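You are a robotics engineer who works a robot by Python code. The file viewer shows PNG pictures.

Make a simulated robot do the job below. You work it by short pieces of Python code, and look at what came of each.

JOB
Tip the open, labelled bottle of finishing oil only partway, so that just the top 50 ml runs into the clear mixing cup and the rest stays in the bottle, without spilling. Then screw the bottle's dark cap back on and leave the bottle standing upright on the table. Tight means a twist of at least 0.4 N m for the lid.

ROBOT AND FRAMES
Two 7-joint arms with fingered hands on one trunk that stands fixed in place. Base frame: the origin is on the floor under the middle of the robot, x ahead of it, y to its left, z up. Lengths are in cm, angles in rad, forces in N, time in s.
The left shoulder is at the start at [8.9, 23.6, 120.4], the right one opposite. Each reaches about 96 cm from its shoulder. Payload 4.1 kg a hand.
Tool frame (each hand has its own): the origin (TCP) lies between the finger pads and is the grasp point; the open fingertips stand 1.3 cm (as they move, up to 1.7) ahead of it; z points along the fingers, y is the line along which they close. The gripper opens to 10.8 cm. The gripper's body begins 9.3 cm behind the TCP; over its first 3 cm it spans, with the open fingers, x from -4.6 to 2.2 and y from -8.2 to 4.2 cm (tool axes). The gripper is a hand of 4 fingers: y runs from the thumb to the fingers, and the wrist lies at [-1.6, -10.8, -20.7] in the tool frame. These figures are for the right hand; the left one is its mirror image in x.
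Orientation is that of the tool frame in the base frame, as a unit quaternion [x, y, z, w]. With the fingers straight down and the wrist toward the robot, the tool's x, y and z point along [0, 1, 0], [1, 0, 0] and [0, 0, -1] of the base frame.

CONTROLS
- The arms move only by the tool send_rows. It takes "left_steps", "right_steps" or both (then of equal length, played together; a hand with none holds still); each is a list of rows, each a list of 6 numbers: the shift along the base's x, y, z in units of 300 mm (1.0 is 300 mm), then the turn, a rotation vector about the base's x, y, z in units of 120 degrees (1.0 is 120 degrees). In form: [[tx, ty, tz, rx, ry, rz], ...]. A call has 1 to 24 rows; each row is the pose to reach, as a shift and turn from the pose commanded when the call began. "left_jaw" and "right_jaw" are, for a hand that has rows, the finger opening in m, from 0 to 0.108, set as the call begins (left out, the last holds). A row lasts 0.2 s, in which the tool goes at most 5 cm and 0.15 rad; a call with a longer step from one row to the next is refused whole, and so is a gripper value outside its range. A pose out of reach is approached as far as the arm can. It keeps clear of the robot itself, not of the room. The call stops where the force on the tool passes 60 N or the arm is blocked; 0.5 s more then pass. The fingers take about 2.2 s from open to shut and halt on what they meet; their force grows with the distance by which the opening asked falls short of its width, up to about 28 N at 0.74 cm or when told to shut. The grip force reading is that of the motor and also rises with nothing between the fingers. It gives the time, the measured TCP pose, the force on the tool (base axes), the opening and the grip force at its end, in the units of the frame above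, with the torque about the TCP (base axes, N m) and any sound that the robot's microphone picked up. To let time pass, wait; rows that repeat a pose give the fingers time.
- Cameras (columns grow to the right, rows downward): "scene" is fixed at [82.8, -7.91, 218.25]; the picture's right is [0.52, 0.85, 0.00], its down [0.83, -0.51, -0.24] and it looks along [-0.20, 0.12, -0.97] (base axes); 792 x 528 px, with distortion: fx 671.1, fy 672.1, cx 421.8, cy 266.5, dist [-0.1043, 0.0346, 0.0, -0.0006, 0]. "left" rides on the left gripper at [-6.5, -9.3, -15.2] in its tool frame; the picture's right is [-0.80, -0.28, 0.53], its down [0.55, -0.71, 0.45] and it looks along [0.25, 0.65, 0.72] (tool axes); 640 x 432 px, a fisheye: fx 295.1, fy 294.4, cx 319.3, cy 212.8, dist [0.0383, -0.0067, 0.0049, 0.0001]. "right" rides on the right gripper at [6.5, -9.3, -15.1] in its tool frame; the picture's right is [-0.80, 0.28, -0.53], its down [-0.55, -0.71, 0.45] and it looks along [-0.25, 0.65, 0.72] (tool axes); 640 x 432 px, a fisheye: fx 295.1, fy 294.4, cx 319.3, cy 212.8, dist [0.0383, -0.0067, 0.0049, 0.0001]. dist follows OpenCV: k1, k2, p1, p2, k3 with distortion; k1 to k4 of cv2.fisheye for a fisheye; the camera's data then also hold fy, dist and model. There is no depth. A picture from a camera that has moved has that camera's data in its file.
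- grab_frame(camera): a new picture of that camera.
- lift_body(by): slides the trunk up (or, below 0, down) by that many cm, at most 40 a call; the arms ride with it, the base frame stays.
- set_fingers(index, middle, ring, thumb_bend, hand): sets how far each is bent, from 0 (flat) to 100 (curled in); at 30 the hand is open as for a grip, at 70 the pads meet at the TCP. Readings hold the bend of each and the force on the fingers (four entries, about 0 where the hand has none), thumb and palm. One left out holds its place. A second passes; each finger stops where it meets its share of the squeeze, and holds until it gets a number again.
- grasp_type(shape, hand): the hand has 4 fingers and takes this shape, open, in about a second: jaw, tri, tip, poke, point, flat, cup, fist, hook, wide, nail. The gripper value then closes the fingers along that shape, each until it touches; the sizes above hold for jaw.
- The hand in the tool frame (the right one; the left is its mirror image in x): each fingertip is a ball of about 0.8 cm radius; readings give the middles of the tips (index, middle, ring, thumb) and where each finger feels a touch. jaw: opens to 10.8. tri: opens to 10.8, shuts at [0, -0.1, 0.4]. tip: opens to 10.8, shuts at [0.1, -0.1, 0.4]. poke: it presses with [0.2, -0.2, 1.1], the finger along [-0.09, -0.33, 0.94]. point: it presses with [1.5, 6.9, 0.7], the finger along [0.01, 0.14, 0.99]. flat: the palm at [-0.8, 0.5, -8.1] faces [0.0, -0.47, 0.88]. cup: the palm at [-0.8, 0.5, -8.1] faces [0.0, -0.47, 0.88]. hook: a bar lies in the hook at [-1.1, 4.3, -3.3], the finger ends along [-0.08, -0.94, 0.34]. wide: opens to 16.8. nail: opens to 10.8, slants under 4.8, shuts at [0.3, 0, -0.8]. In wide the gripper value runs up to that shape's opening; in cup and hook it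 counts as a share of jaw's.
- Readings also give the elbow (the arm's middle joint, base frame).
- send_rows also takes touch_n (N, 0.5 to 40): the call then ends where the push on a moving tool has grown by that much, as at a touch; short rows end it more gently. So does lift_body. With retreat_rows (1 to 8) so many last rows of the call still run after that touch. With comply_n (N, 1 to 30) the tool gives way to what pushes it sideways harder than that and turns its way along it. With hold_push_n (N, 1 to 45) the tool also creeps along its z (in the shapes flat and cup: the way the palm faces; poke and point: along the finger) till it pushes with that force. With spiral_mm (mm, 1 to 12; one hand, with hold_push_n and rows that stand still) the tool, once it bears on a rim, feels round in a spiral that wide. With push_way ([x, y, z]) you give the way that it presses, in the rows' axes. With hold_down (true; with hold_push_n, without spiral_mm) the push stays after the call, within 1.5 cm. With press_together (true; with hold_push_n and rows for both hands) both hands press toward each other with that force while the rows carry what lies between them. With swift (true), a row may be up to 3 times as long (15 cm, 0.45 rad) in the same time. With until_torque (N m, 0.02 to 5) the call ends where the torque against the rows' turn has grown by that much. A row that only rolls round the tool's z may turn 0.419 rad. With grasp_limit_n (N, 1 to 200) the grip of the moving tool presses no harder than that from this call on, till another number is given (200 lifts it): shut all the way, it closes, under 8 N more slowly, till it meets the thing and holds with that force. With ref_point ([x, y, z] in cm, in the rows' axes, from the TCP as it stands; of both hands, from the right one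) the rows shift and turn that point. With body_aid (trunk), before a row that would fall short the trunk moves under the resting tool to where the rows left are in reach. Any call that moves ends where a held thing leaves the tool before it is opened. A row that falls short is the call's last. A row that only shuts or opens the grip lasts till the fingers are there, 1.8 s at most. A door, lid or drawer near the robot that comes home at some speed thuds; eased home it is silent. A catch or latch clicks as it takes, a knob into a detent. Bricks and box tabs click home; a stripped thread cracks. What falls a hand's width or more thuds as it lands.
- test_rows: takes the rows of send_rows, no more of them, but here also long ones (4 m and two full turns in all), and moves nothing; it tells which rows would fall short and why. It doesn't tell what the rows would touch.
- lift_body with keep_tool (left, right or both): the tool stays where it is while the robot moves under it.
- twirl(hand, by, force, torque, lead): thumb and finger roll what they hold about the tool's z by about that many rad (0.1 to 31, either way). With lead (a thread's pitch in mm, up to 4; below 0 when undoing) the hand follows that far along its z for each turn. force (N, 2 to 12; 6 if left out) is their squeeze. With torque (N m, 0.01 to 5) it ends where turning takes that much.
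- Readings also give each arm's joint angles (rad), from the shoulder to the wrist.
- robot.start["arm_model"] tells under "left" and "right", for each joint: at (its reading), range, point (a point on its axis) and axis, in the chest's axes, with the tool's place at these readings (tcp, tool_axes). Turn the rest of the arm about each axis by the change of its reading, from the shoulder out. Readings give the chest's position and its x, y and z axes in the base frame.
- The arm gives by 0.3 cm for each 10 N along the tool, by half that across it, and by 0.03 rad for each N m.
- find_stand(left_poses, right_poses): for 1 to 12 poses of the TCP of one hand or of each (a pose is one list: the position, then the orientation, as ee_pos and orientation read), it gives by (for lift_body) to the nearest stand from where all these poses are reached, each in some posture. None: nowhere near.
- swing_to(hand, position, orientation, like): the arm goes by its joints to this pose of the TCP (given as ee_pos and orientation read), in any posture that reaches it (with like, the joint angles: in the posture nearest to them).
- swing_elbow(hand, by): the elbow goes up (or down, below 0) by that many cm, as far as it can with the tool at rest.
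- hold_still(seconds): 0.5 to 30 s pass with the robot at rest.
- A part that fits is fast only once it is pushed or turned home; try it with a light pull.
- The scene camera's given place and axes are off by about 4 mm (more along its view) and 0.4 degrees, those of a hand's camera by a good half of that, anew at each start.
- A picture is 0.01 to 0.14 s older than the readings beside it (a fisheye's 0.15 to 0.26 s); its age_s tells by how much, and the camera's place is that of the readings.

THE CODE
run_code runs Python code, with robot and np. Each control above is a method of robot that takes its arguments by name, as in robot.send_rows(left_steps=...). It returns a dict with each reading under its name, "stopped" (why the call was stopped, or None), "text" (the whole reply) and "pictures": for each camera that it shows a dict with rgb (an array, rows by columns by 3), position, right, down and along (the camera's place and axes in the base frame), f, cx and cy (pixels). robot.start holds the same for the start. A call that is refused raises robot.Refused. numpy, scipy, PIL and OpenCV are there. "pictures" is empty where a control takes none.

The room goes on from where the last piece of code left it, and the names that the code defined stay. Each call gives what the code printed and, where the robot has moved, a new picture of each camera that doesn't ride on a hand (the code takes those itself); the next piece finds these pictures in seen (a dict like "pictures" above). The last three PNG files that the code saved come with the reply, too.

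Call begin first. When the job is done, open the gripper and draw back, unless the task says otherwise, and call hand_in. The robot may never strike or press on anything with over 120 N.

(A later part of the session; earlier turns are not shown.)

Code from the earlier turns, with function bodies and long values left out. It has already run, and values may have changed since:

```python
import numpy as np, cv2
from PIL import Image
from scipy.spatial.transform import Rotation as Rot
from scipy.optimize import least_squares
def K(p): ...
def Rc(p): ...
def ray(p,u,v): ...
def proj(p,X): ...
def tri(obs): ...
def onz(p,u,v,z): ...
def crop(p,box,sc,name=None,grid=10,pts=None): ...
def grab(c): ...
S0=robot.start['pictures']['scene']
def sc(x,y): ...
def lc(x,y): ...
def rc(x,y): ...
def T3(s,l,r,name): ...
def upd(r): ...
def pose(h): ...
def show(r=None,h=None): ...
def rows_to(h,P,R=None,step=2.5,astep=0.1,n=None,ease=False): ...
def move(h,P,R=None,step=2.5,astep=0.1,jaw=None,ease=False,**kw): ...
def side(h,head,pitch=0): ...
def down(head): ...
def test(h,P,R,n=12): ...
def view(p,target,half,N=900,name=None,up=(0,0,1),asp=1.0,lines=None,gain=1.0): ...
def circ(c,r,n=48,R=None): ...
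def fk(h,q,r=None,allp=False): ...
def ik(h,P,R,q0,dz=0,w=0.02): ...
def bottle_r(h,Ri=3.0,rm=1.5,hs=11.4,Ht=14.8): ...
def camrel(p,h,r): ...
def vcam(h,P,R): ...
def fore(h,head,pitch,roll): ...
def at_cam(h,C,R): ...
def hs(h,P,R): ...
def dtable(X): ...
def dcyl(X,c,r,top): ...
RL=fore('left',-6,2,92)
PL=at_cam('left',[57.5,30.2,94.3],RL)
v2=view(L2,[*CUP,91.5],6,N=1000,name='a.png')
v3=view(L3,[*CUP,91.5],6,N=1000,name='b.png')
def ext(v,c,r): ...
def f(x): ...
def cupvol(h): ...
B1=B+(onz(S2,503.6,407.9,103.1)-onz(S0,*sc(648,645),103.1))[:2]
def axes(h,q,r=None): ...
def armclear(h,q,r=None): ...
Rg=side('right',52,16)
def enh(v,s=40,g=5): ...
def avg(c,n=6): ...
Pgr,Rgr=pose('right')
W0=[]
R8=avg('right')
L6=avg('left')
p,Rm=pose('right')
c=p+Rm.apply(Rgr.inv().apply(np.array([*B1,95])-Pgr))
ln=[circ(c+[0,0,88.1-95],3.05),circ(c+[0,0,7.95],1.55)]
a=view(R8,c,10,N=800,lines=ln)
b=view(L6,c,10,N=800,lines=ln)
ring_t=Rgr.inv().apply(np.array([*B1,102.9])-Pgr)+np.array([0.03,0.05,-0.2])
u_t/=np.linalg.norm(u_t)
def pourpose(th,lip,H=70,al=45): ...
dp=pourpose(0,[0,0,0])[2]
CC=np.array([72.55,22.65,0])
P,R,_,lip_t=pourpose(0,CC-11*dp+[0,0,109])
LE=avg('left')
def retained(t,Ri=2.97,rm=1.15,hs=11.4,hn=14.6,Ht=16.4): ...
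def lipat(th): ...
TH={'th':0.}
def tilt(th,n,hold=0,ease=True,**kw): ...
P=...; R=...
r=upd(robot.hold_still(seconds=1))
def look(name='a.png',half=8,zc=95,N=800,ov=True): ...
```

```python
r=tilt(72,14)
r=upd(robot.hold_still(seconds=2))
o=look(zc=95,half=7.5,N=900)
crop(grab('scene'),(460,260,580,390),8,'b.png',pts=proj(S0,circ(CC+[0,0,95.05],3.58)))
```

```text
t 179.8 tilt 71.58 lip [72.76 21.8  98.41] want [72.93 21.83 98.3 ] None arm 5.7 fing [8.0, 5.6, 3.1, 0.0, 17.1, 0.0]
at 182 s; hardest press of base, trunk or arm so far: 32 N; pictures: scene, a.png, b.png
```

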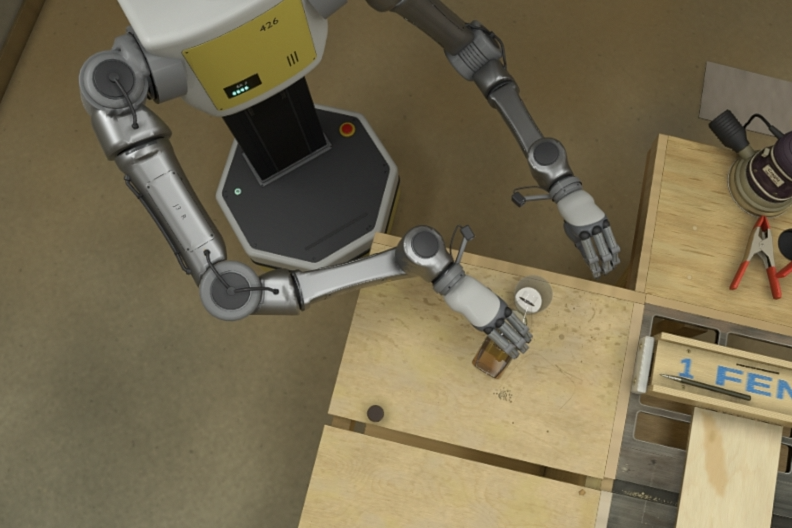

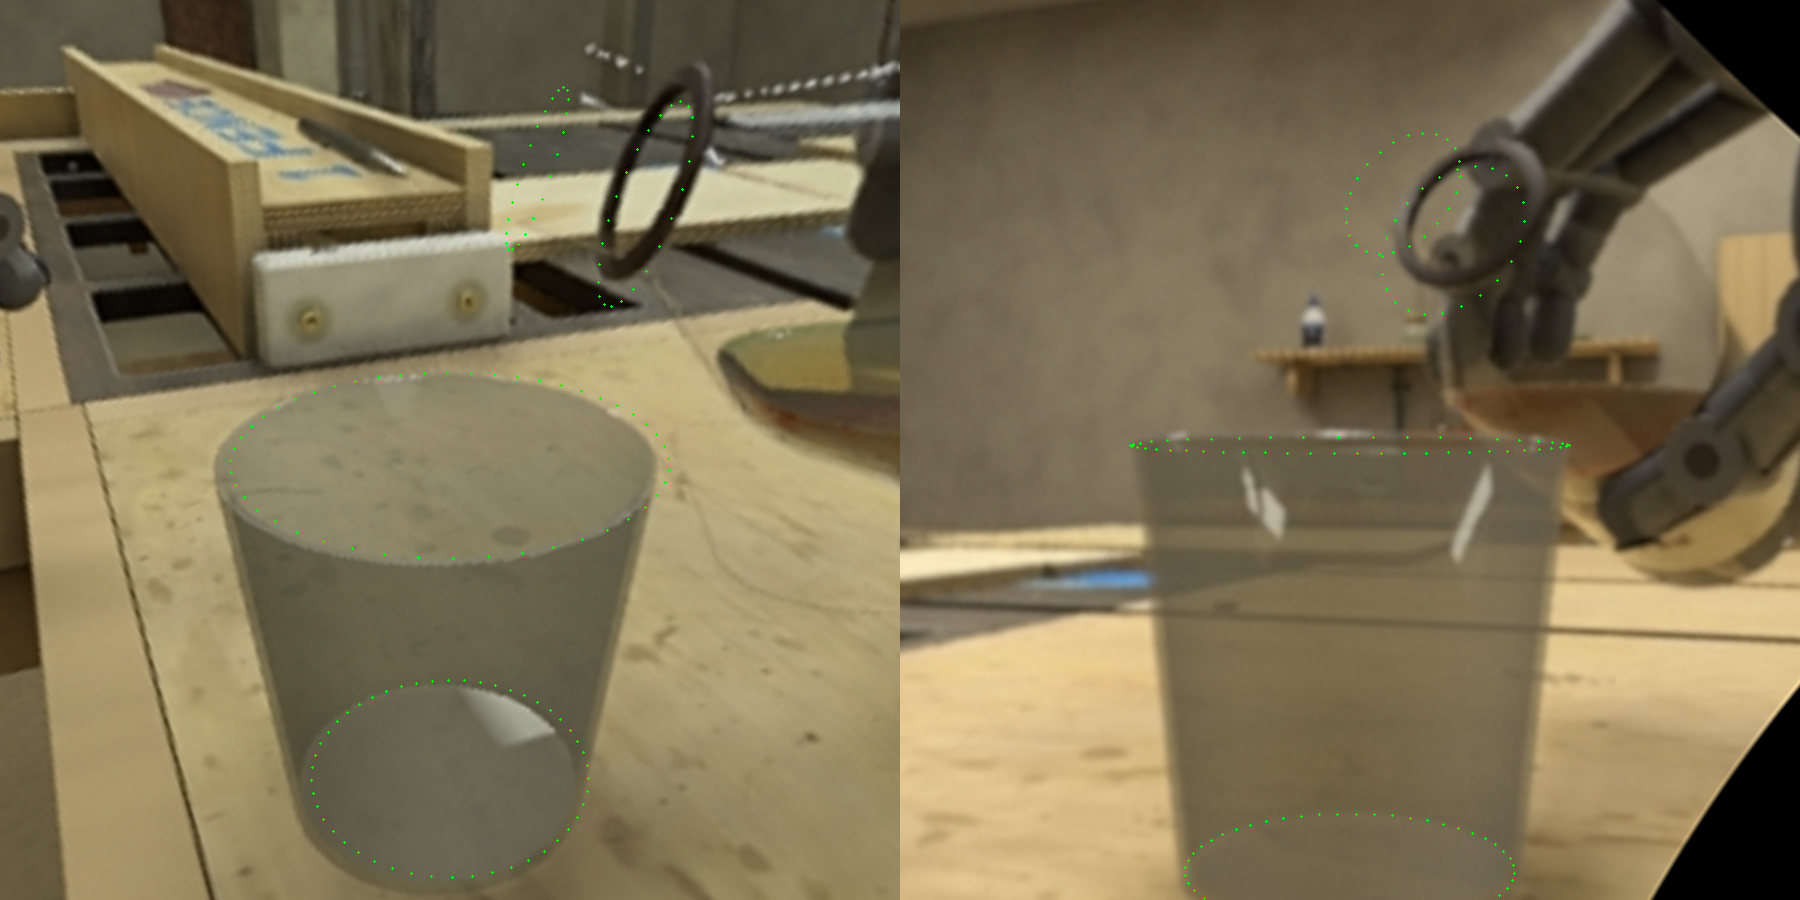

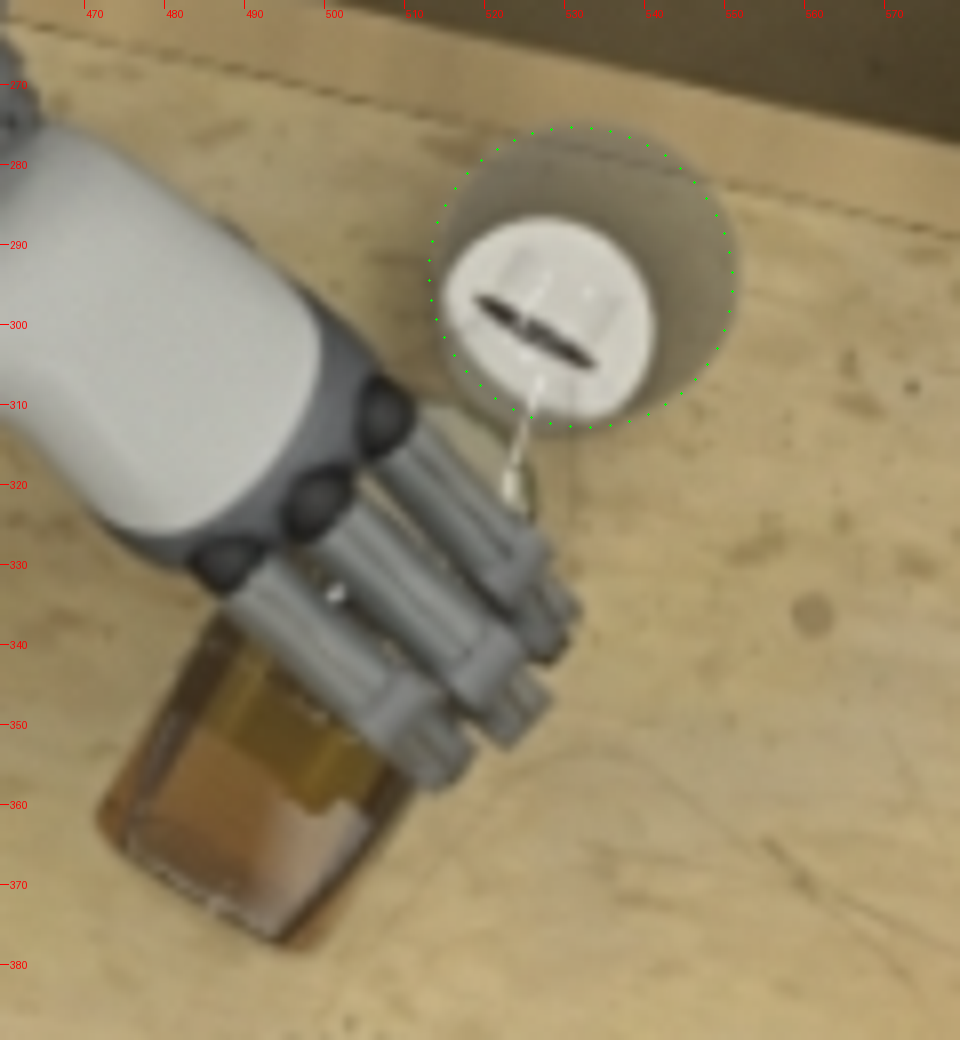

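```python
a,b,va,vb=o
X,e=tri([(va,657,170),(vb,572,213)]);p,Rm=pose('right');print('ring',X,e,'model',p+Rm.apply(ring_t))
Xc,e=tri([(va,436,461),(vb,450,445)]);print('cup rim',Xc,e)
def f(x):
    cx,cy,zt,rt,zi,ri,zb,rb=x[:8];dL=np.r_[0,0,x[8]]
    return np.r_[ext(v2,[cx,cy,zt]+dL,rt)-[188,834,98,344],ext(v3,[cx,cy,zt]+dL,rt)-[205,818,166,213],
      ext(v2,[cx,cy,zi]+dL,ri)-[303,718,593,836],ext(v3,[cx,cy,zi]+dL,ri)-[290,728,701,832],
      (ext(v2,[cx,cy,zb]+dL,rb)-[294,728,0,852])[[0,1,3]],(ext(v3,[cx,cy,zb]+dL,rb)-[282,738,0,847])[[0,1,3]],
      ext(va,[cx,cy,zt],rt)-[214,658,375,567],(ext(va,[cx,cy,zi],ri)-[301,576,684,880])]
s=least_squares(f,[72.4,22.8,95,3.5,88.2,2.6,88,2.7,0]);print(s.x.round(3),s.fun.round(0))
print('scene rim',ext(S0,s.x[:3],s.x[3]), 'obs',460+429/8-.5,460+741/8-.5,260+120/8-.5,260+434/8-.5)
# ring normal from right view extremes
def fr(x):
    u=np.array([np.sin(x[3])*np.cos(x[4]),np.sin(x[3])*np.sin(x[4]),np.cos(x[3])]);Rb=Rot.from_rotvec(np.cross([0,0,1],u)/np.hypot(*u[:2])*x[3])
    out=[]
    for v,pp in [(va,[(702,70),(617,273),(606,222),(634,133),(668,87),(706,120),(685,205),(655,250)]),(vb,[(590,146),(638,195),(555,279),(506,232),(535,168),(615,255)])]:
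        q=proj(v,circ(x[:3],x[5],720,Rb));out+=[np.linalg.norm(q-k,axis=1).min() for k in pp]
    return np.array(out)
s2=least_squares(fr,[*X,np.radians(68),np.radians(115),1.42],diff_step=1e-4);print(s2.x[:3],np.degrees(s2.x[3:5]),s2.x[5],s2.fun.round(1))
```

```text
ring [73.30560721 19.7169054  99.55096687] [array([1.6, 3.9]), array([-1.4, -3. ])] model [73.59112382 19.98133712 99.02015224]
cup rim [72.19731142 22.78748115 95.00541106] [array([-1.7, -4.3]), array([2.5, 3.9])]
[72.363 22.692 95.033  3.545 88.25   2.644 88.129  2.763  0.142] [-0. -1. 10.  4. -5.  2. -5. -7. -2. -1.  7.  8.  2. -1. -8. -5. -2. -2.
  7.  0. -2. -5. 10.  4.  2. -3.  6.  6.  0.  1.]
scene rim [512.95547398 550.51279529 274.71041886 311.7887186 ] obs 513.125 552.125 274.5 313.75
[73.23998148 19.77687497 99.53887604] [ 70.77739251 119.29415501] 1.4486765599503375 [5.6 1.1 1.4 2.3 0.1 2.9 1.5 0.8 3.7 5.  0.2 4.6 1.  3.9]
at 182 s; hardest press of base, trunk or arm so far: 32 N; pictures: none, as the robot has not moved
```

```python
Pp,Rp=pose('right');TH['th']=68.5
ph=np.radians(117);dp=np.array([np.cos(ph),np.sin(ph),0]);kp=np.cross([0,0,1],dp)
t=np.radians(68.5);u=dp*np.sin(t)+np.array([0,0,np.cos(t)]);dn=dp*np.cos(t)-np.array([0,0,np.sin(t)])
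ring=np.array([73.3,19.72,99.55]);lip0=ring+1.7*u+1.2*dn;print(lip0)
ring_t=Rp.inv().apply(ring-Pp);u_t=Rp.inv().apply(u);lip_t=Rp.inv().apply(lip0-Pp)
CC=np.array([72.35,22.72,0])
def pourpose(th,lip):
    R=Rot.from_rotvec(kp*np.radians(th-68.5))*Rp
    return np.array(lip)-R.apply(lip_t),R,dp,lip_t
WT=[0,40,60,68.5,77,95]
WP=np.array([CC-11*dp+[0,0,109.5],CC-5*dp+[0,0,104.7],CC-2*dp+[0,0,100.8],lip0,CC-0.4*dp+[0,0,97.9],CC-0.4*dp+[0,0,97.3]])
def lipat(th): return np.array([np.interp(th,WT,WP[:,i]) for i in range(3)])
r=tilt(77,16)
r=upd(robot.hold_still(seconds=3));print(r['right_mean force'])
o=look(zc=94,half=7.5,N=900)
```

```text
[72.38225306 21.52117979 99.056551  ]
t 185.5 tilt 77.17 lip [72.63 22.41 97.91] want [72.53 22.36 97.9 ] None arm 5.2 fing [10.2, 6.5, 2.5, 0.0, 19.6, 0.1]
[0.0, 0.15, -1.95]
at 188 s; hardest press of base, trunk or arm so far: 32 N; pictures: scene, a.png
```

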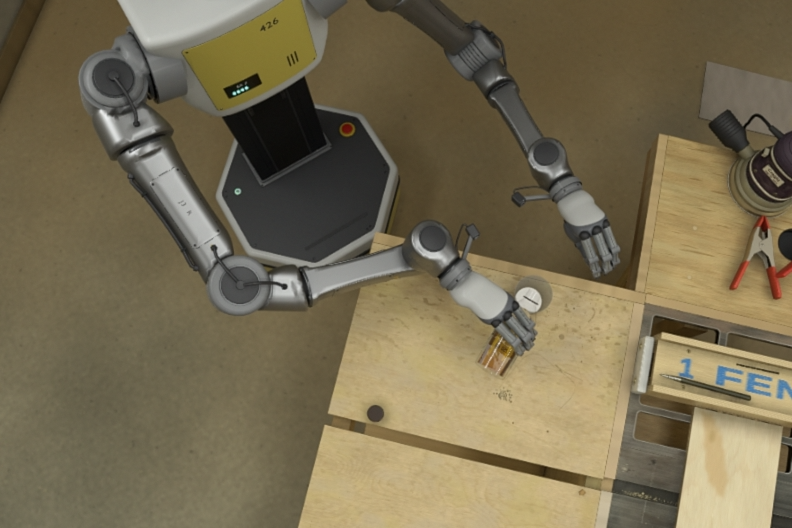

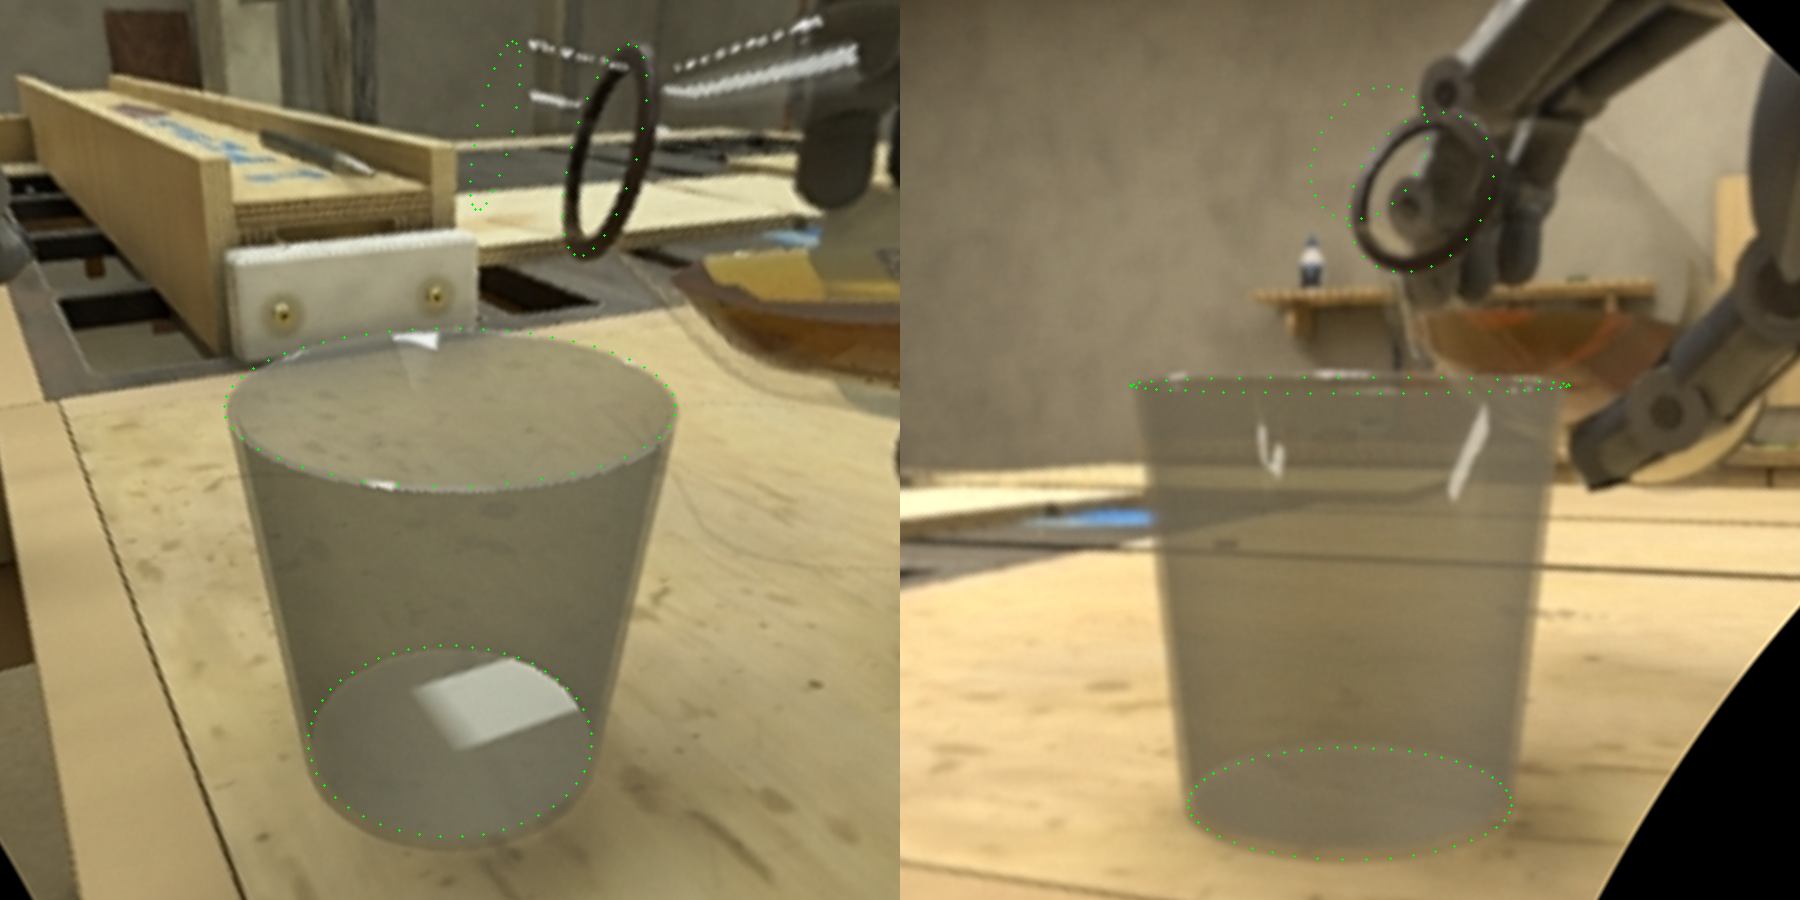

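```python
r=tilt(81,14)
r=upd(robot.hold_still(seconds=3));print(r['right_mean force'])
o=look(zc=94,half=7.5,N=900)
```

```text
t 191.8 tilt 81.41 lip [72.58 22.47 97.87] want [72.53 22.36 97.77] None arm 5.4 fing [10.1, 6.4, 2.6, 0.1, 19.4, 0.0]
[-0.12, 0.04, -1.84]
at 195 s; hardest press of base, trunk or arm so far: 32 N; pictures: scene, a.png
```

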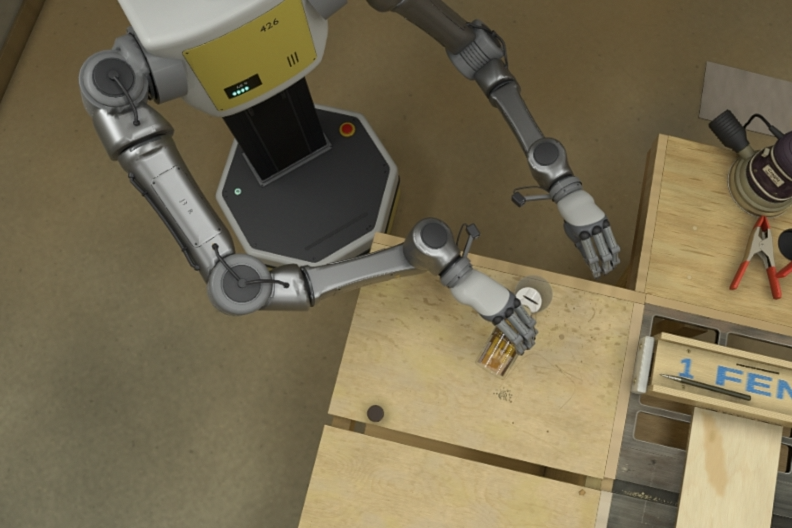

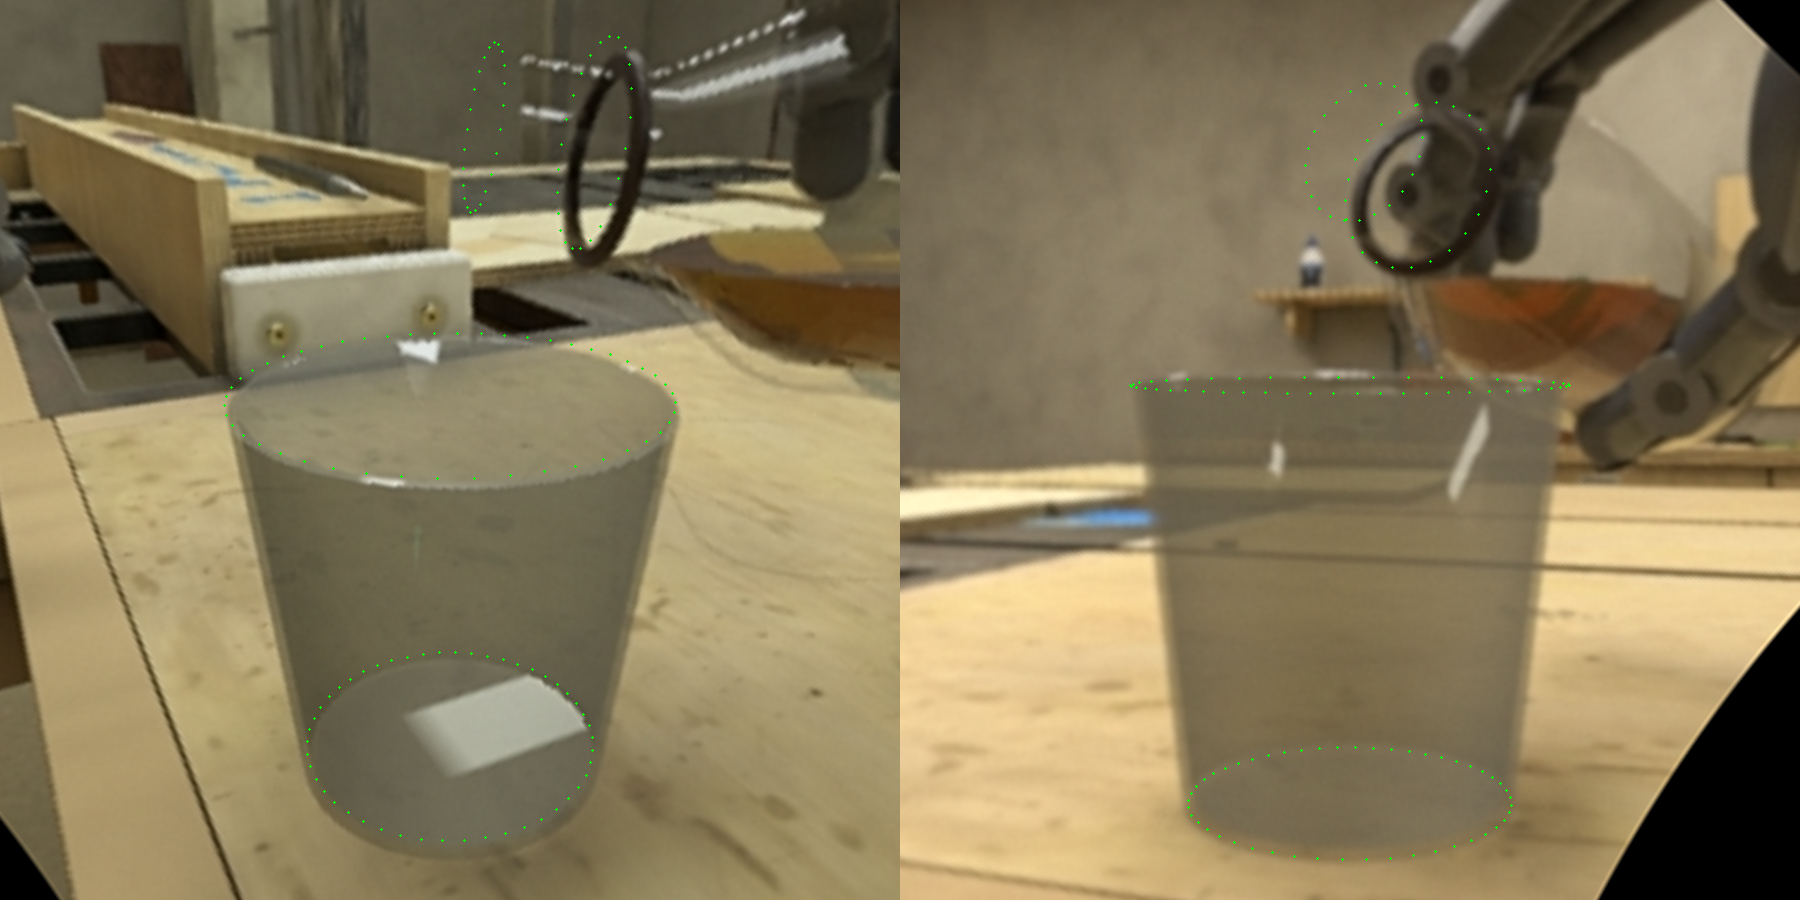

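```python
r=upd(robot.hold_still(seconds=30));print(r['right_mean force']);W0.append(r['right_mean force'])
LE=avg('left');RE=avg('right')
r=tilt(83,10)
r=upd(robot.hold_still(seconds=3));print(r['right_mean force'])
o=look(zc=94,half=7.5,N=900,ov=False)
```

```text
[0.06, 0.02, -1.89]
t 227.3 tilt 83.39 lip [72.76 22.51 97.73] want [72.53 22.36 97.7 ] None arm 5.5 fing [10.0, 6.4, 2.5, 0.1, 19.2, 0.1]
[-0.13, -0.07, -1.88]
at 230 s; hardest press of base, trunk or arm so far: 32 N; pictures: scene, a.png
```

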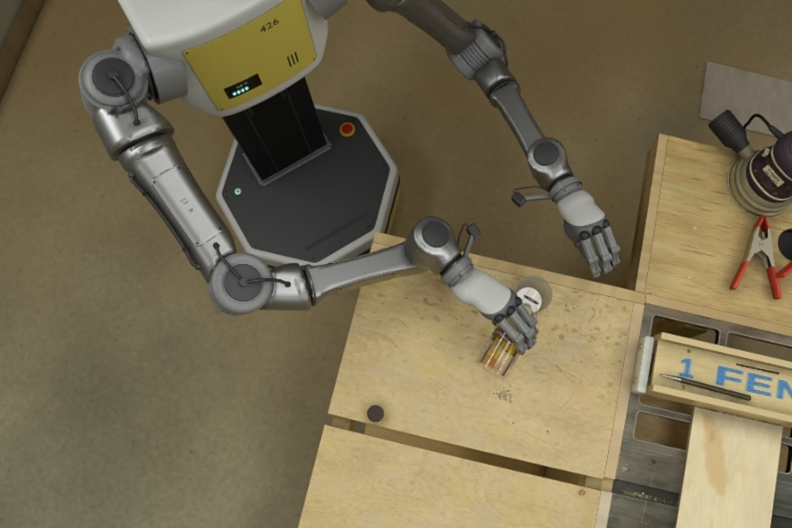

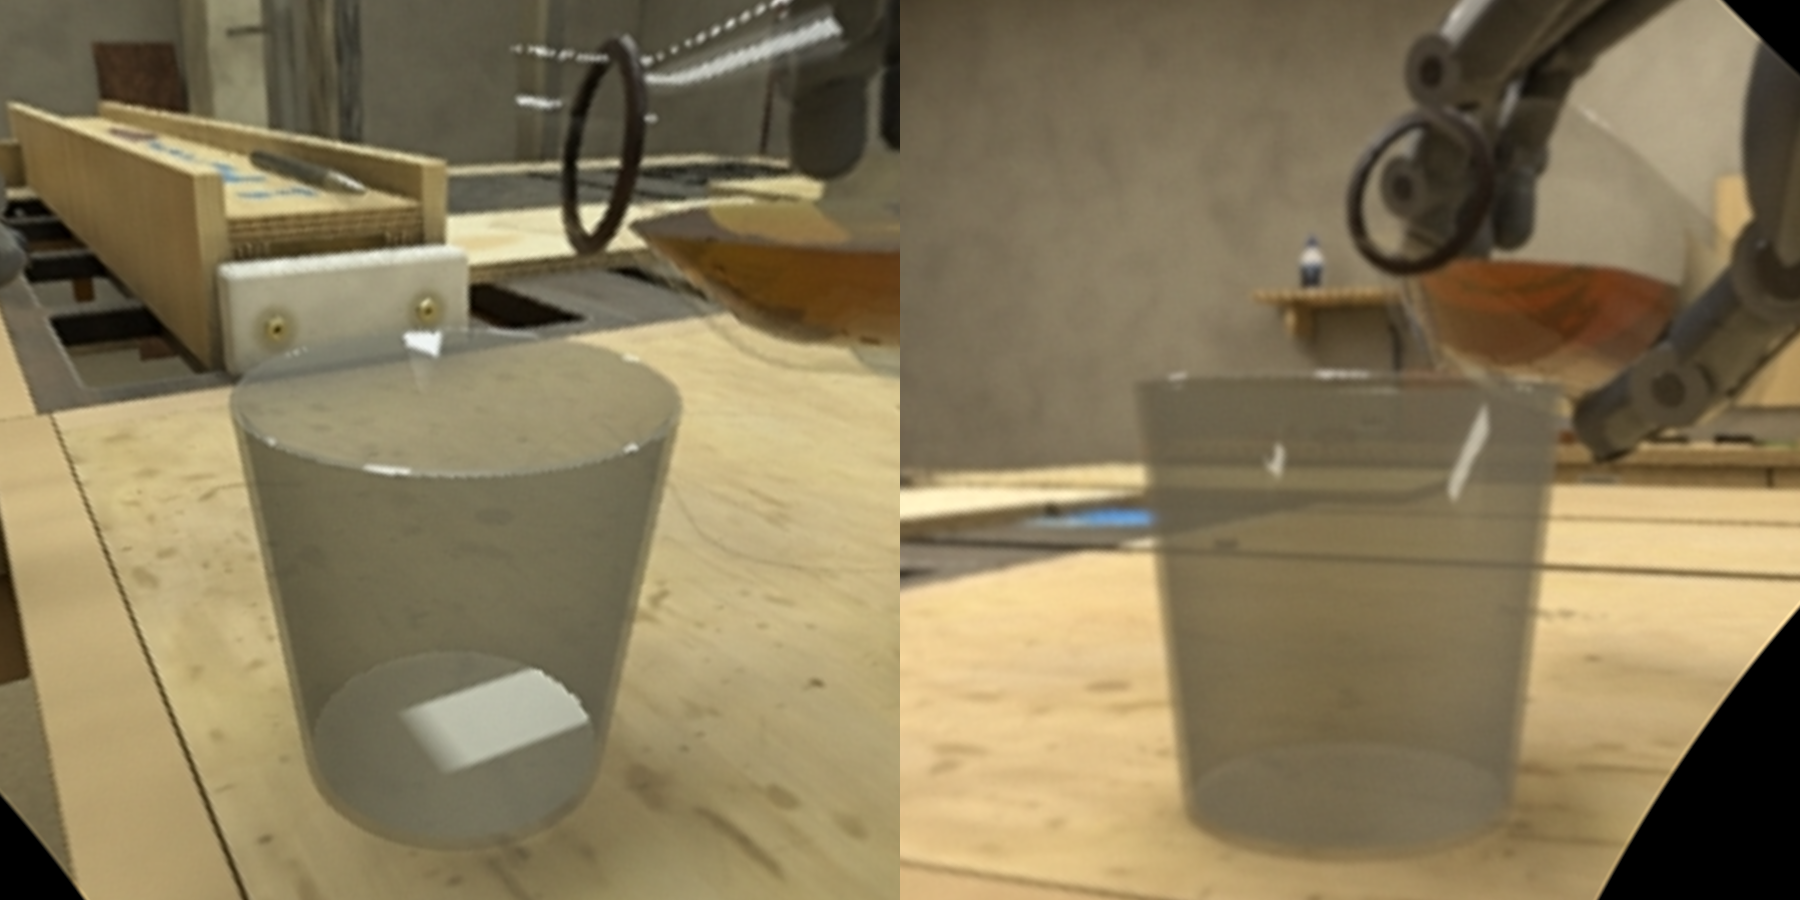

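```python
r=tilt(84.5,10)
r=upd(robot.hold_still(seconds=3));print(r['right_mean force'])
o=look(zc=94,half=7.5,N=900,ov=False)
```

```text
t 232.9 tilt 85.18 lip [72.7  22.28 97.71] want [72.53 22.36 97.65] None arm 5.6 fing [10.0, 6.4, 2.5, 0.0, 19.1, 0.1]
[0.19, -0.04, -1.95]
at 236 s; hardest press of base, trunk or arm so far: 32 N; pictures: scene, a.png
```

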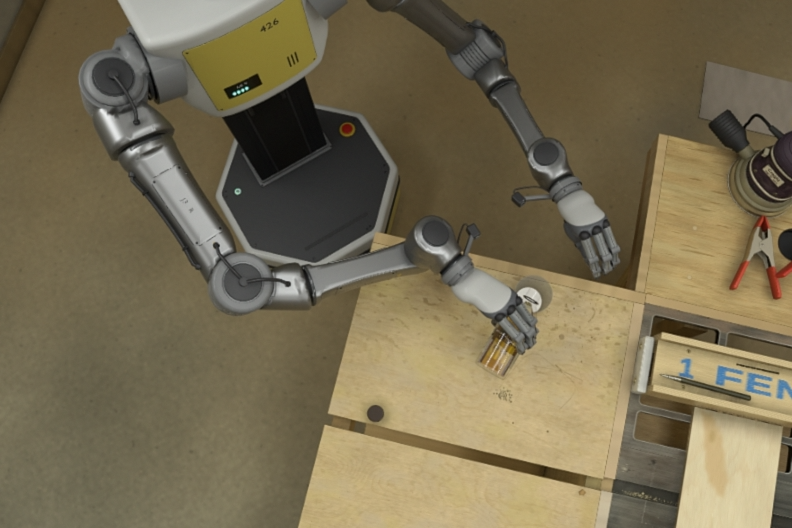

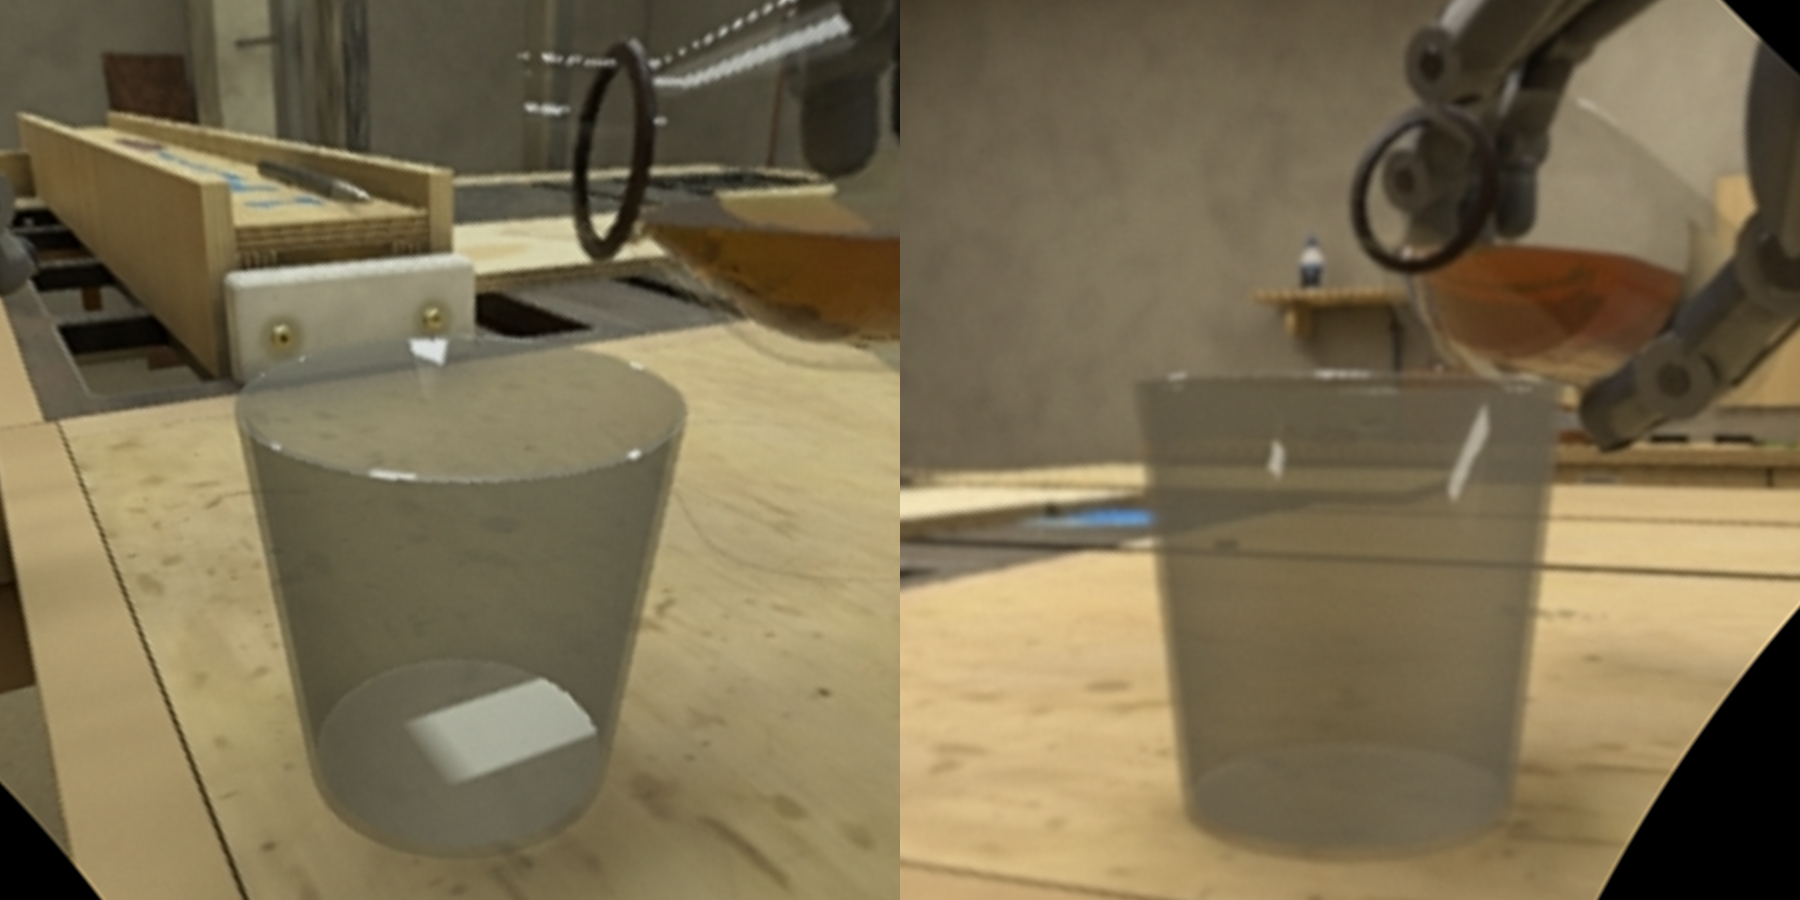

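```python
r=tilt(86,8)
r=upd(robot.hold_still(seconds=2));print(r['right_mean force'])
o=look(zc=94,half=7.5,N=900,ov=False)
```

```text
t 238.1 tilt 86.17 lip [72.67 22.32 97.62] want [72.53 22.36 97.6 ] None arm 5.7 fing [10.0, 6.4, 2.5, 0.1, 19.1, 0.1]
[-0.01, -0.07, -2.08]
at 240 s; hardest press of base, trunk or arm so far: 32 N; pictures: scene, a.png
```

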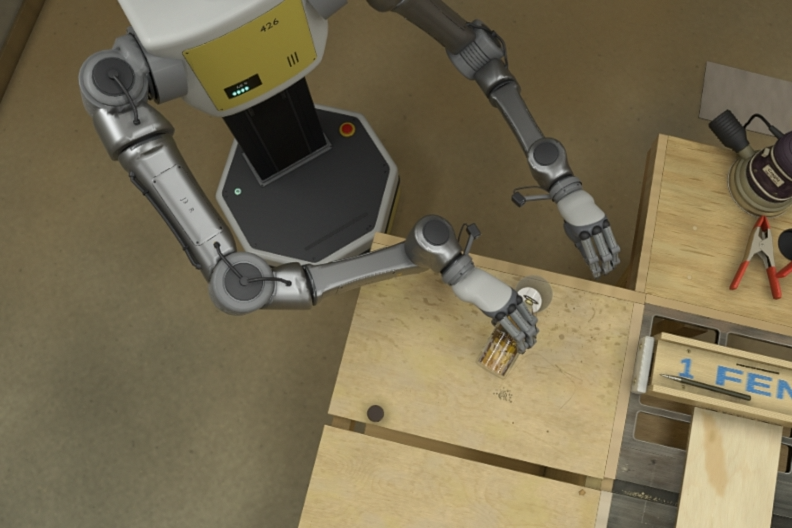

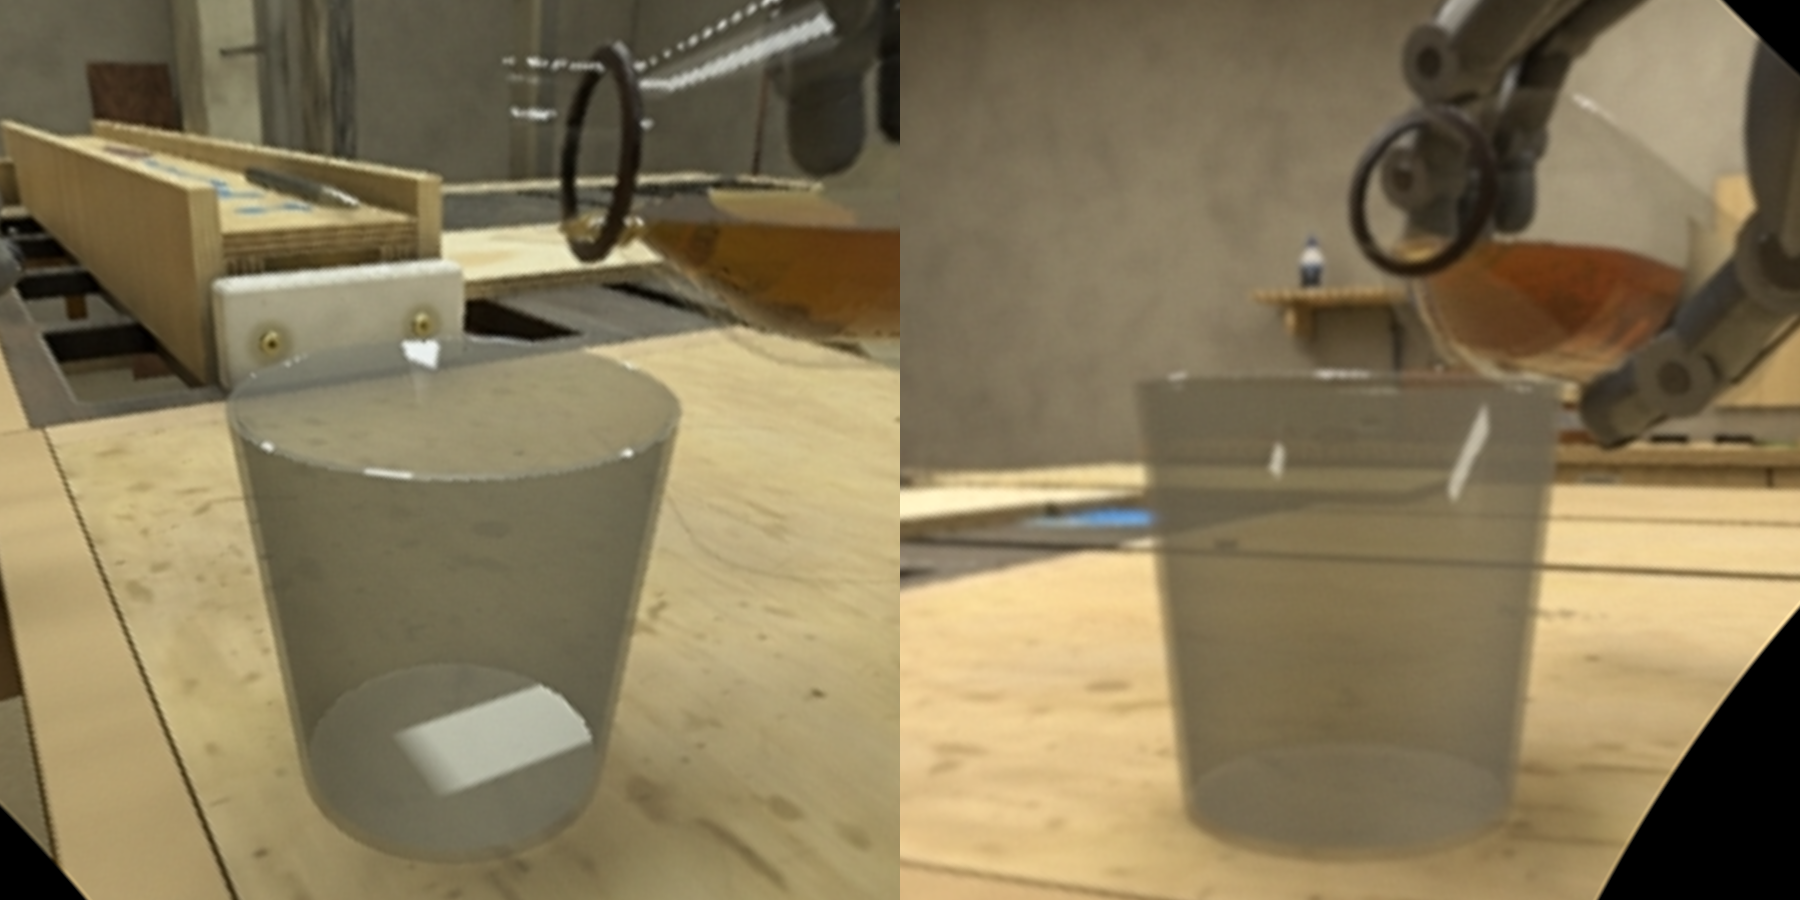

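```python
r=tilt(87.5,8)
r=upd(robot.hold_still(seconds=1));print(r['right_mean force'])
o=look(zc=94,half=7.5,N=900,ov=False)
```

```text
t 242.2 tilt 87.52 lip [72.63 22.33 97.59] want [72.53 22.36 97.55] None arm 5.6 fing [10.0, 6.4, 2.5, 0.0, 19.2, 0.0]
[-0.02, -0.05, -1.63]
at 243 s; hardest press of base, trunk or arm so far: 32 N; pictures: scene, a.png
```

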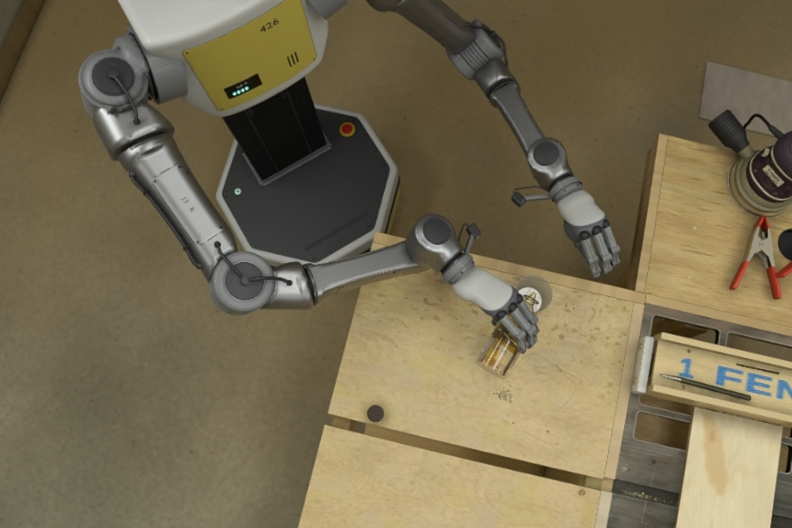

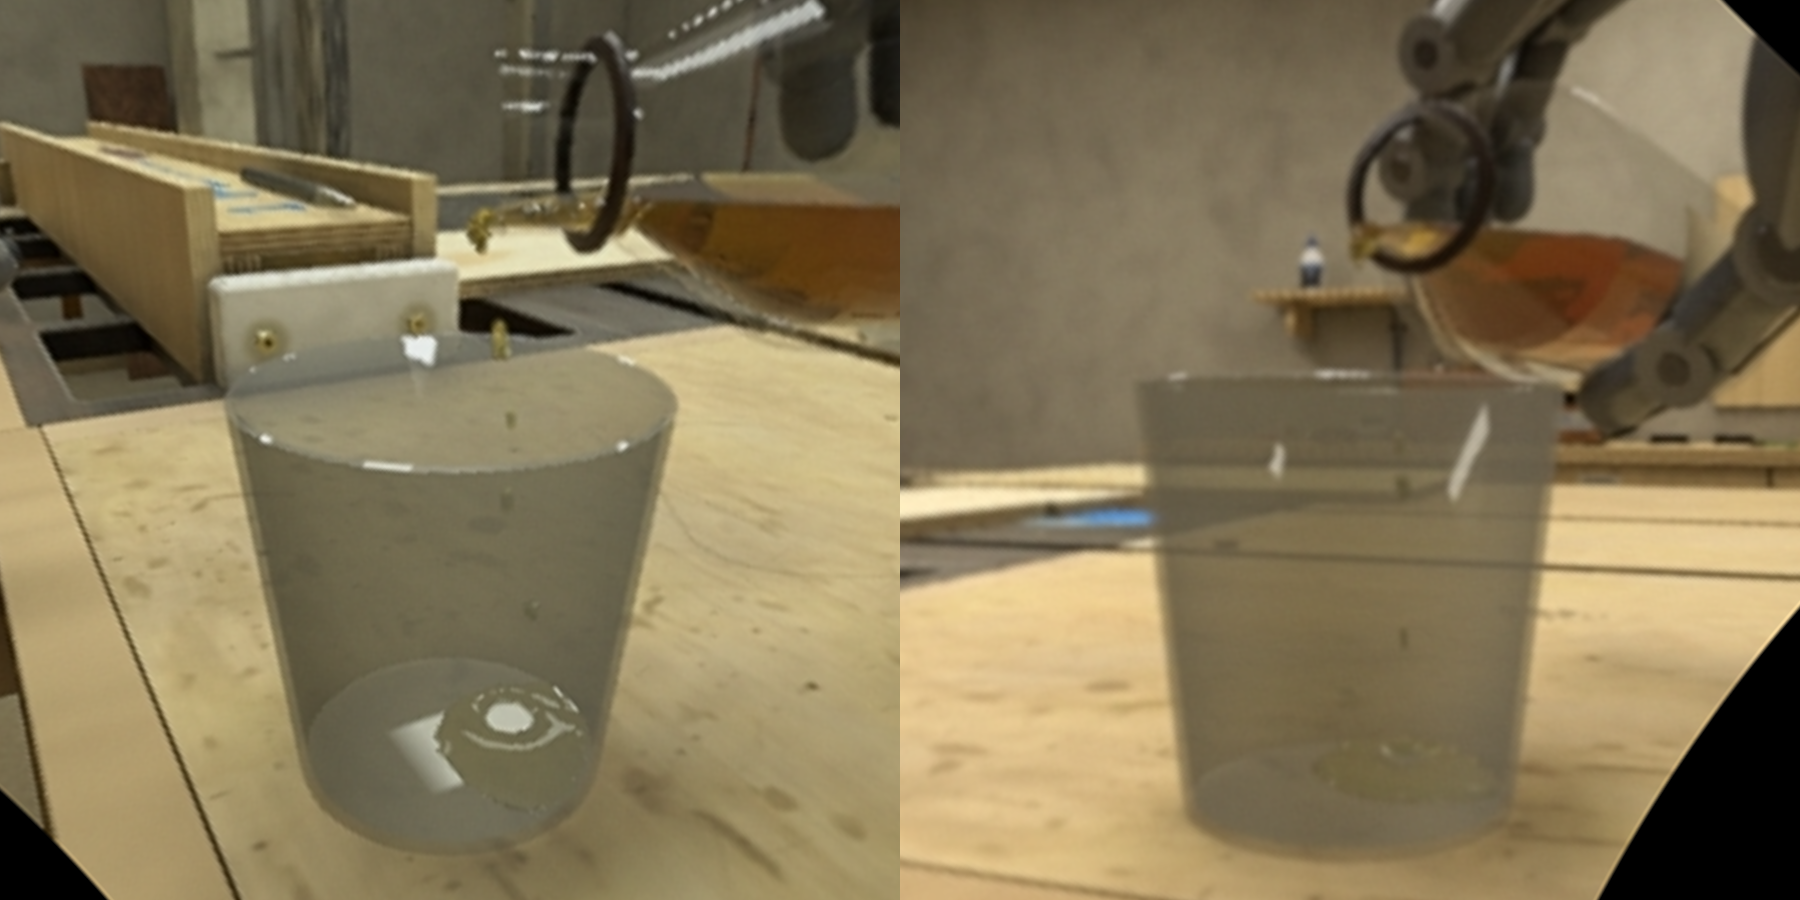

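```python
rows=[list(np.r_[dp*0.6*s/30,0,0,0]) for s in (1-np.cos(np.pi*np.arange(1,9)/8))/2]
r=upd(robot.send_rows(right_steps=rows)); WP[4:]+=0.6*dp
r=tilt(88.5,6)
r=upd(robot.hold_still(seconds=2));print(r['right_mean force'])
o=look(zc=94,half=7.5,N=900,ov=False)
```

```text
t 249.2 tilt 88.56 lip [72.31 22.9  97.69] want [72.26 22.9  97.52] None arm 5.6 fing [9.8, 6.3, 2.5, 0.1, 18.9, 0.0]
[-0.05, 0.08, -1.69]
at 251 s; hardest press of base, trunk or arm so far: 32 N; pictures: scene, a.png
```

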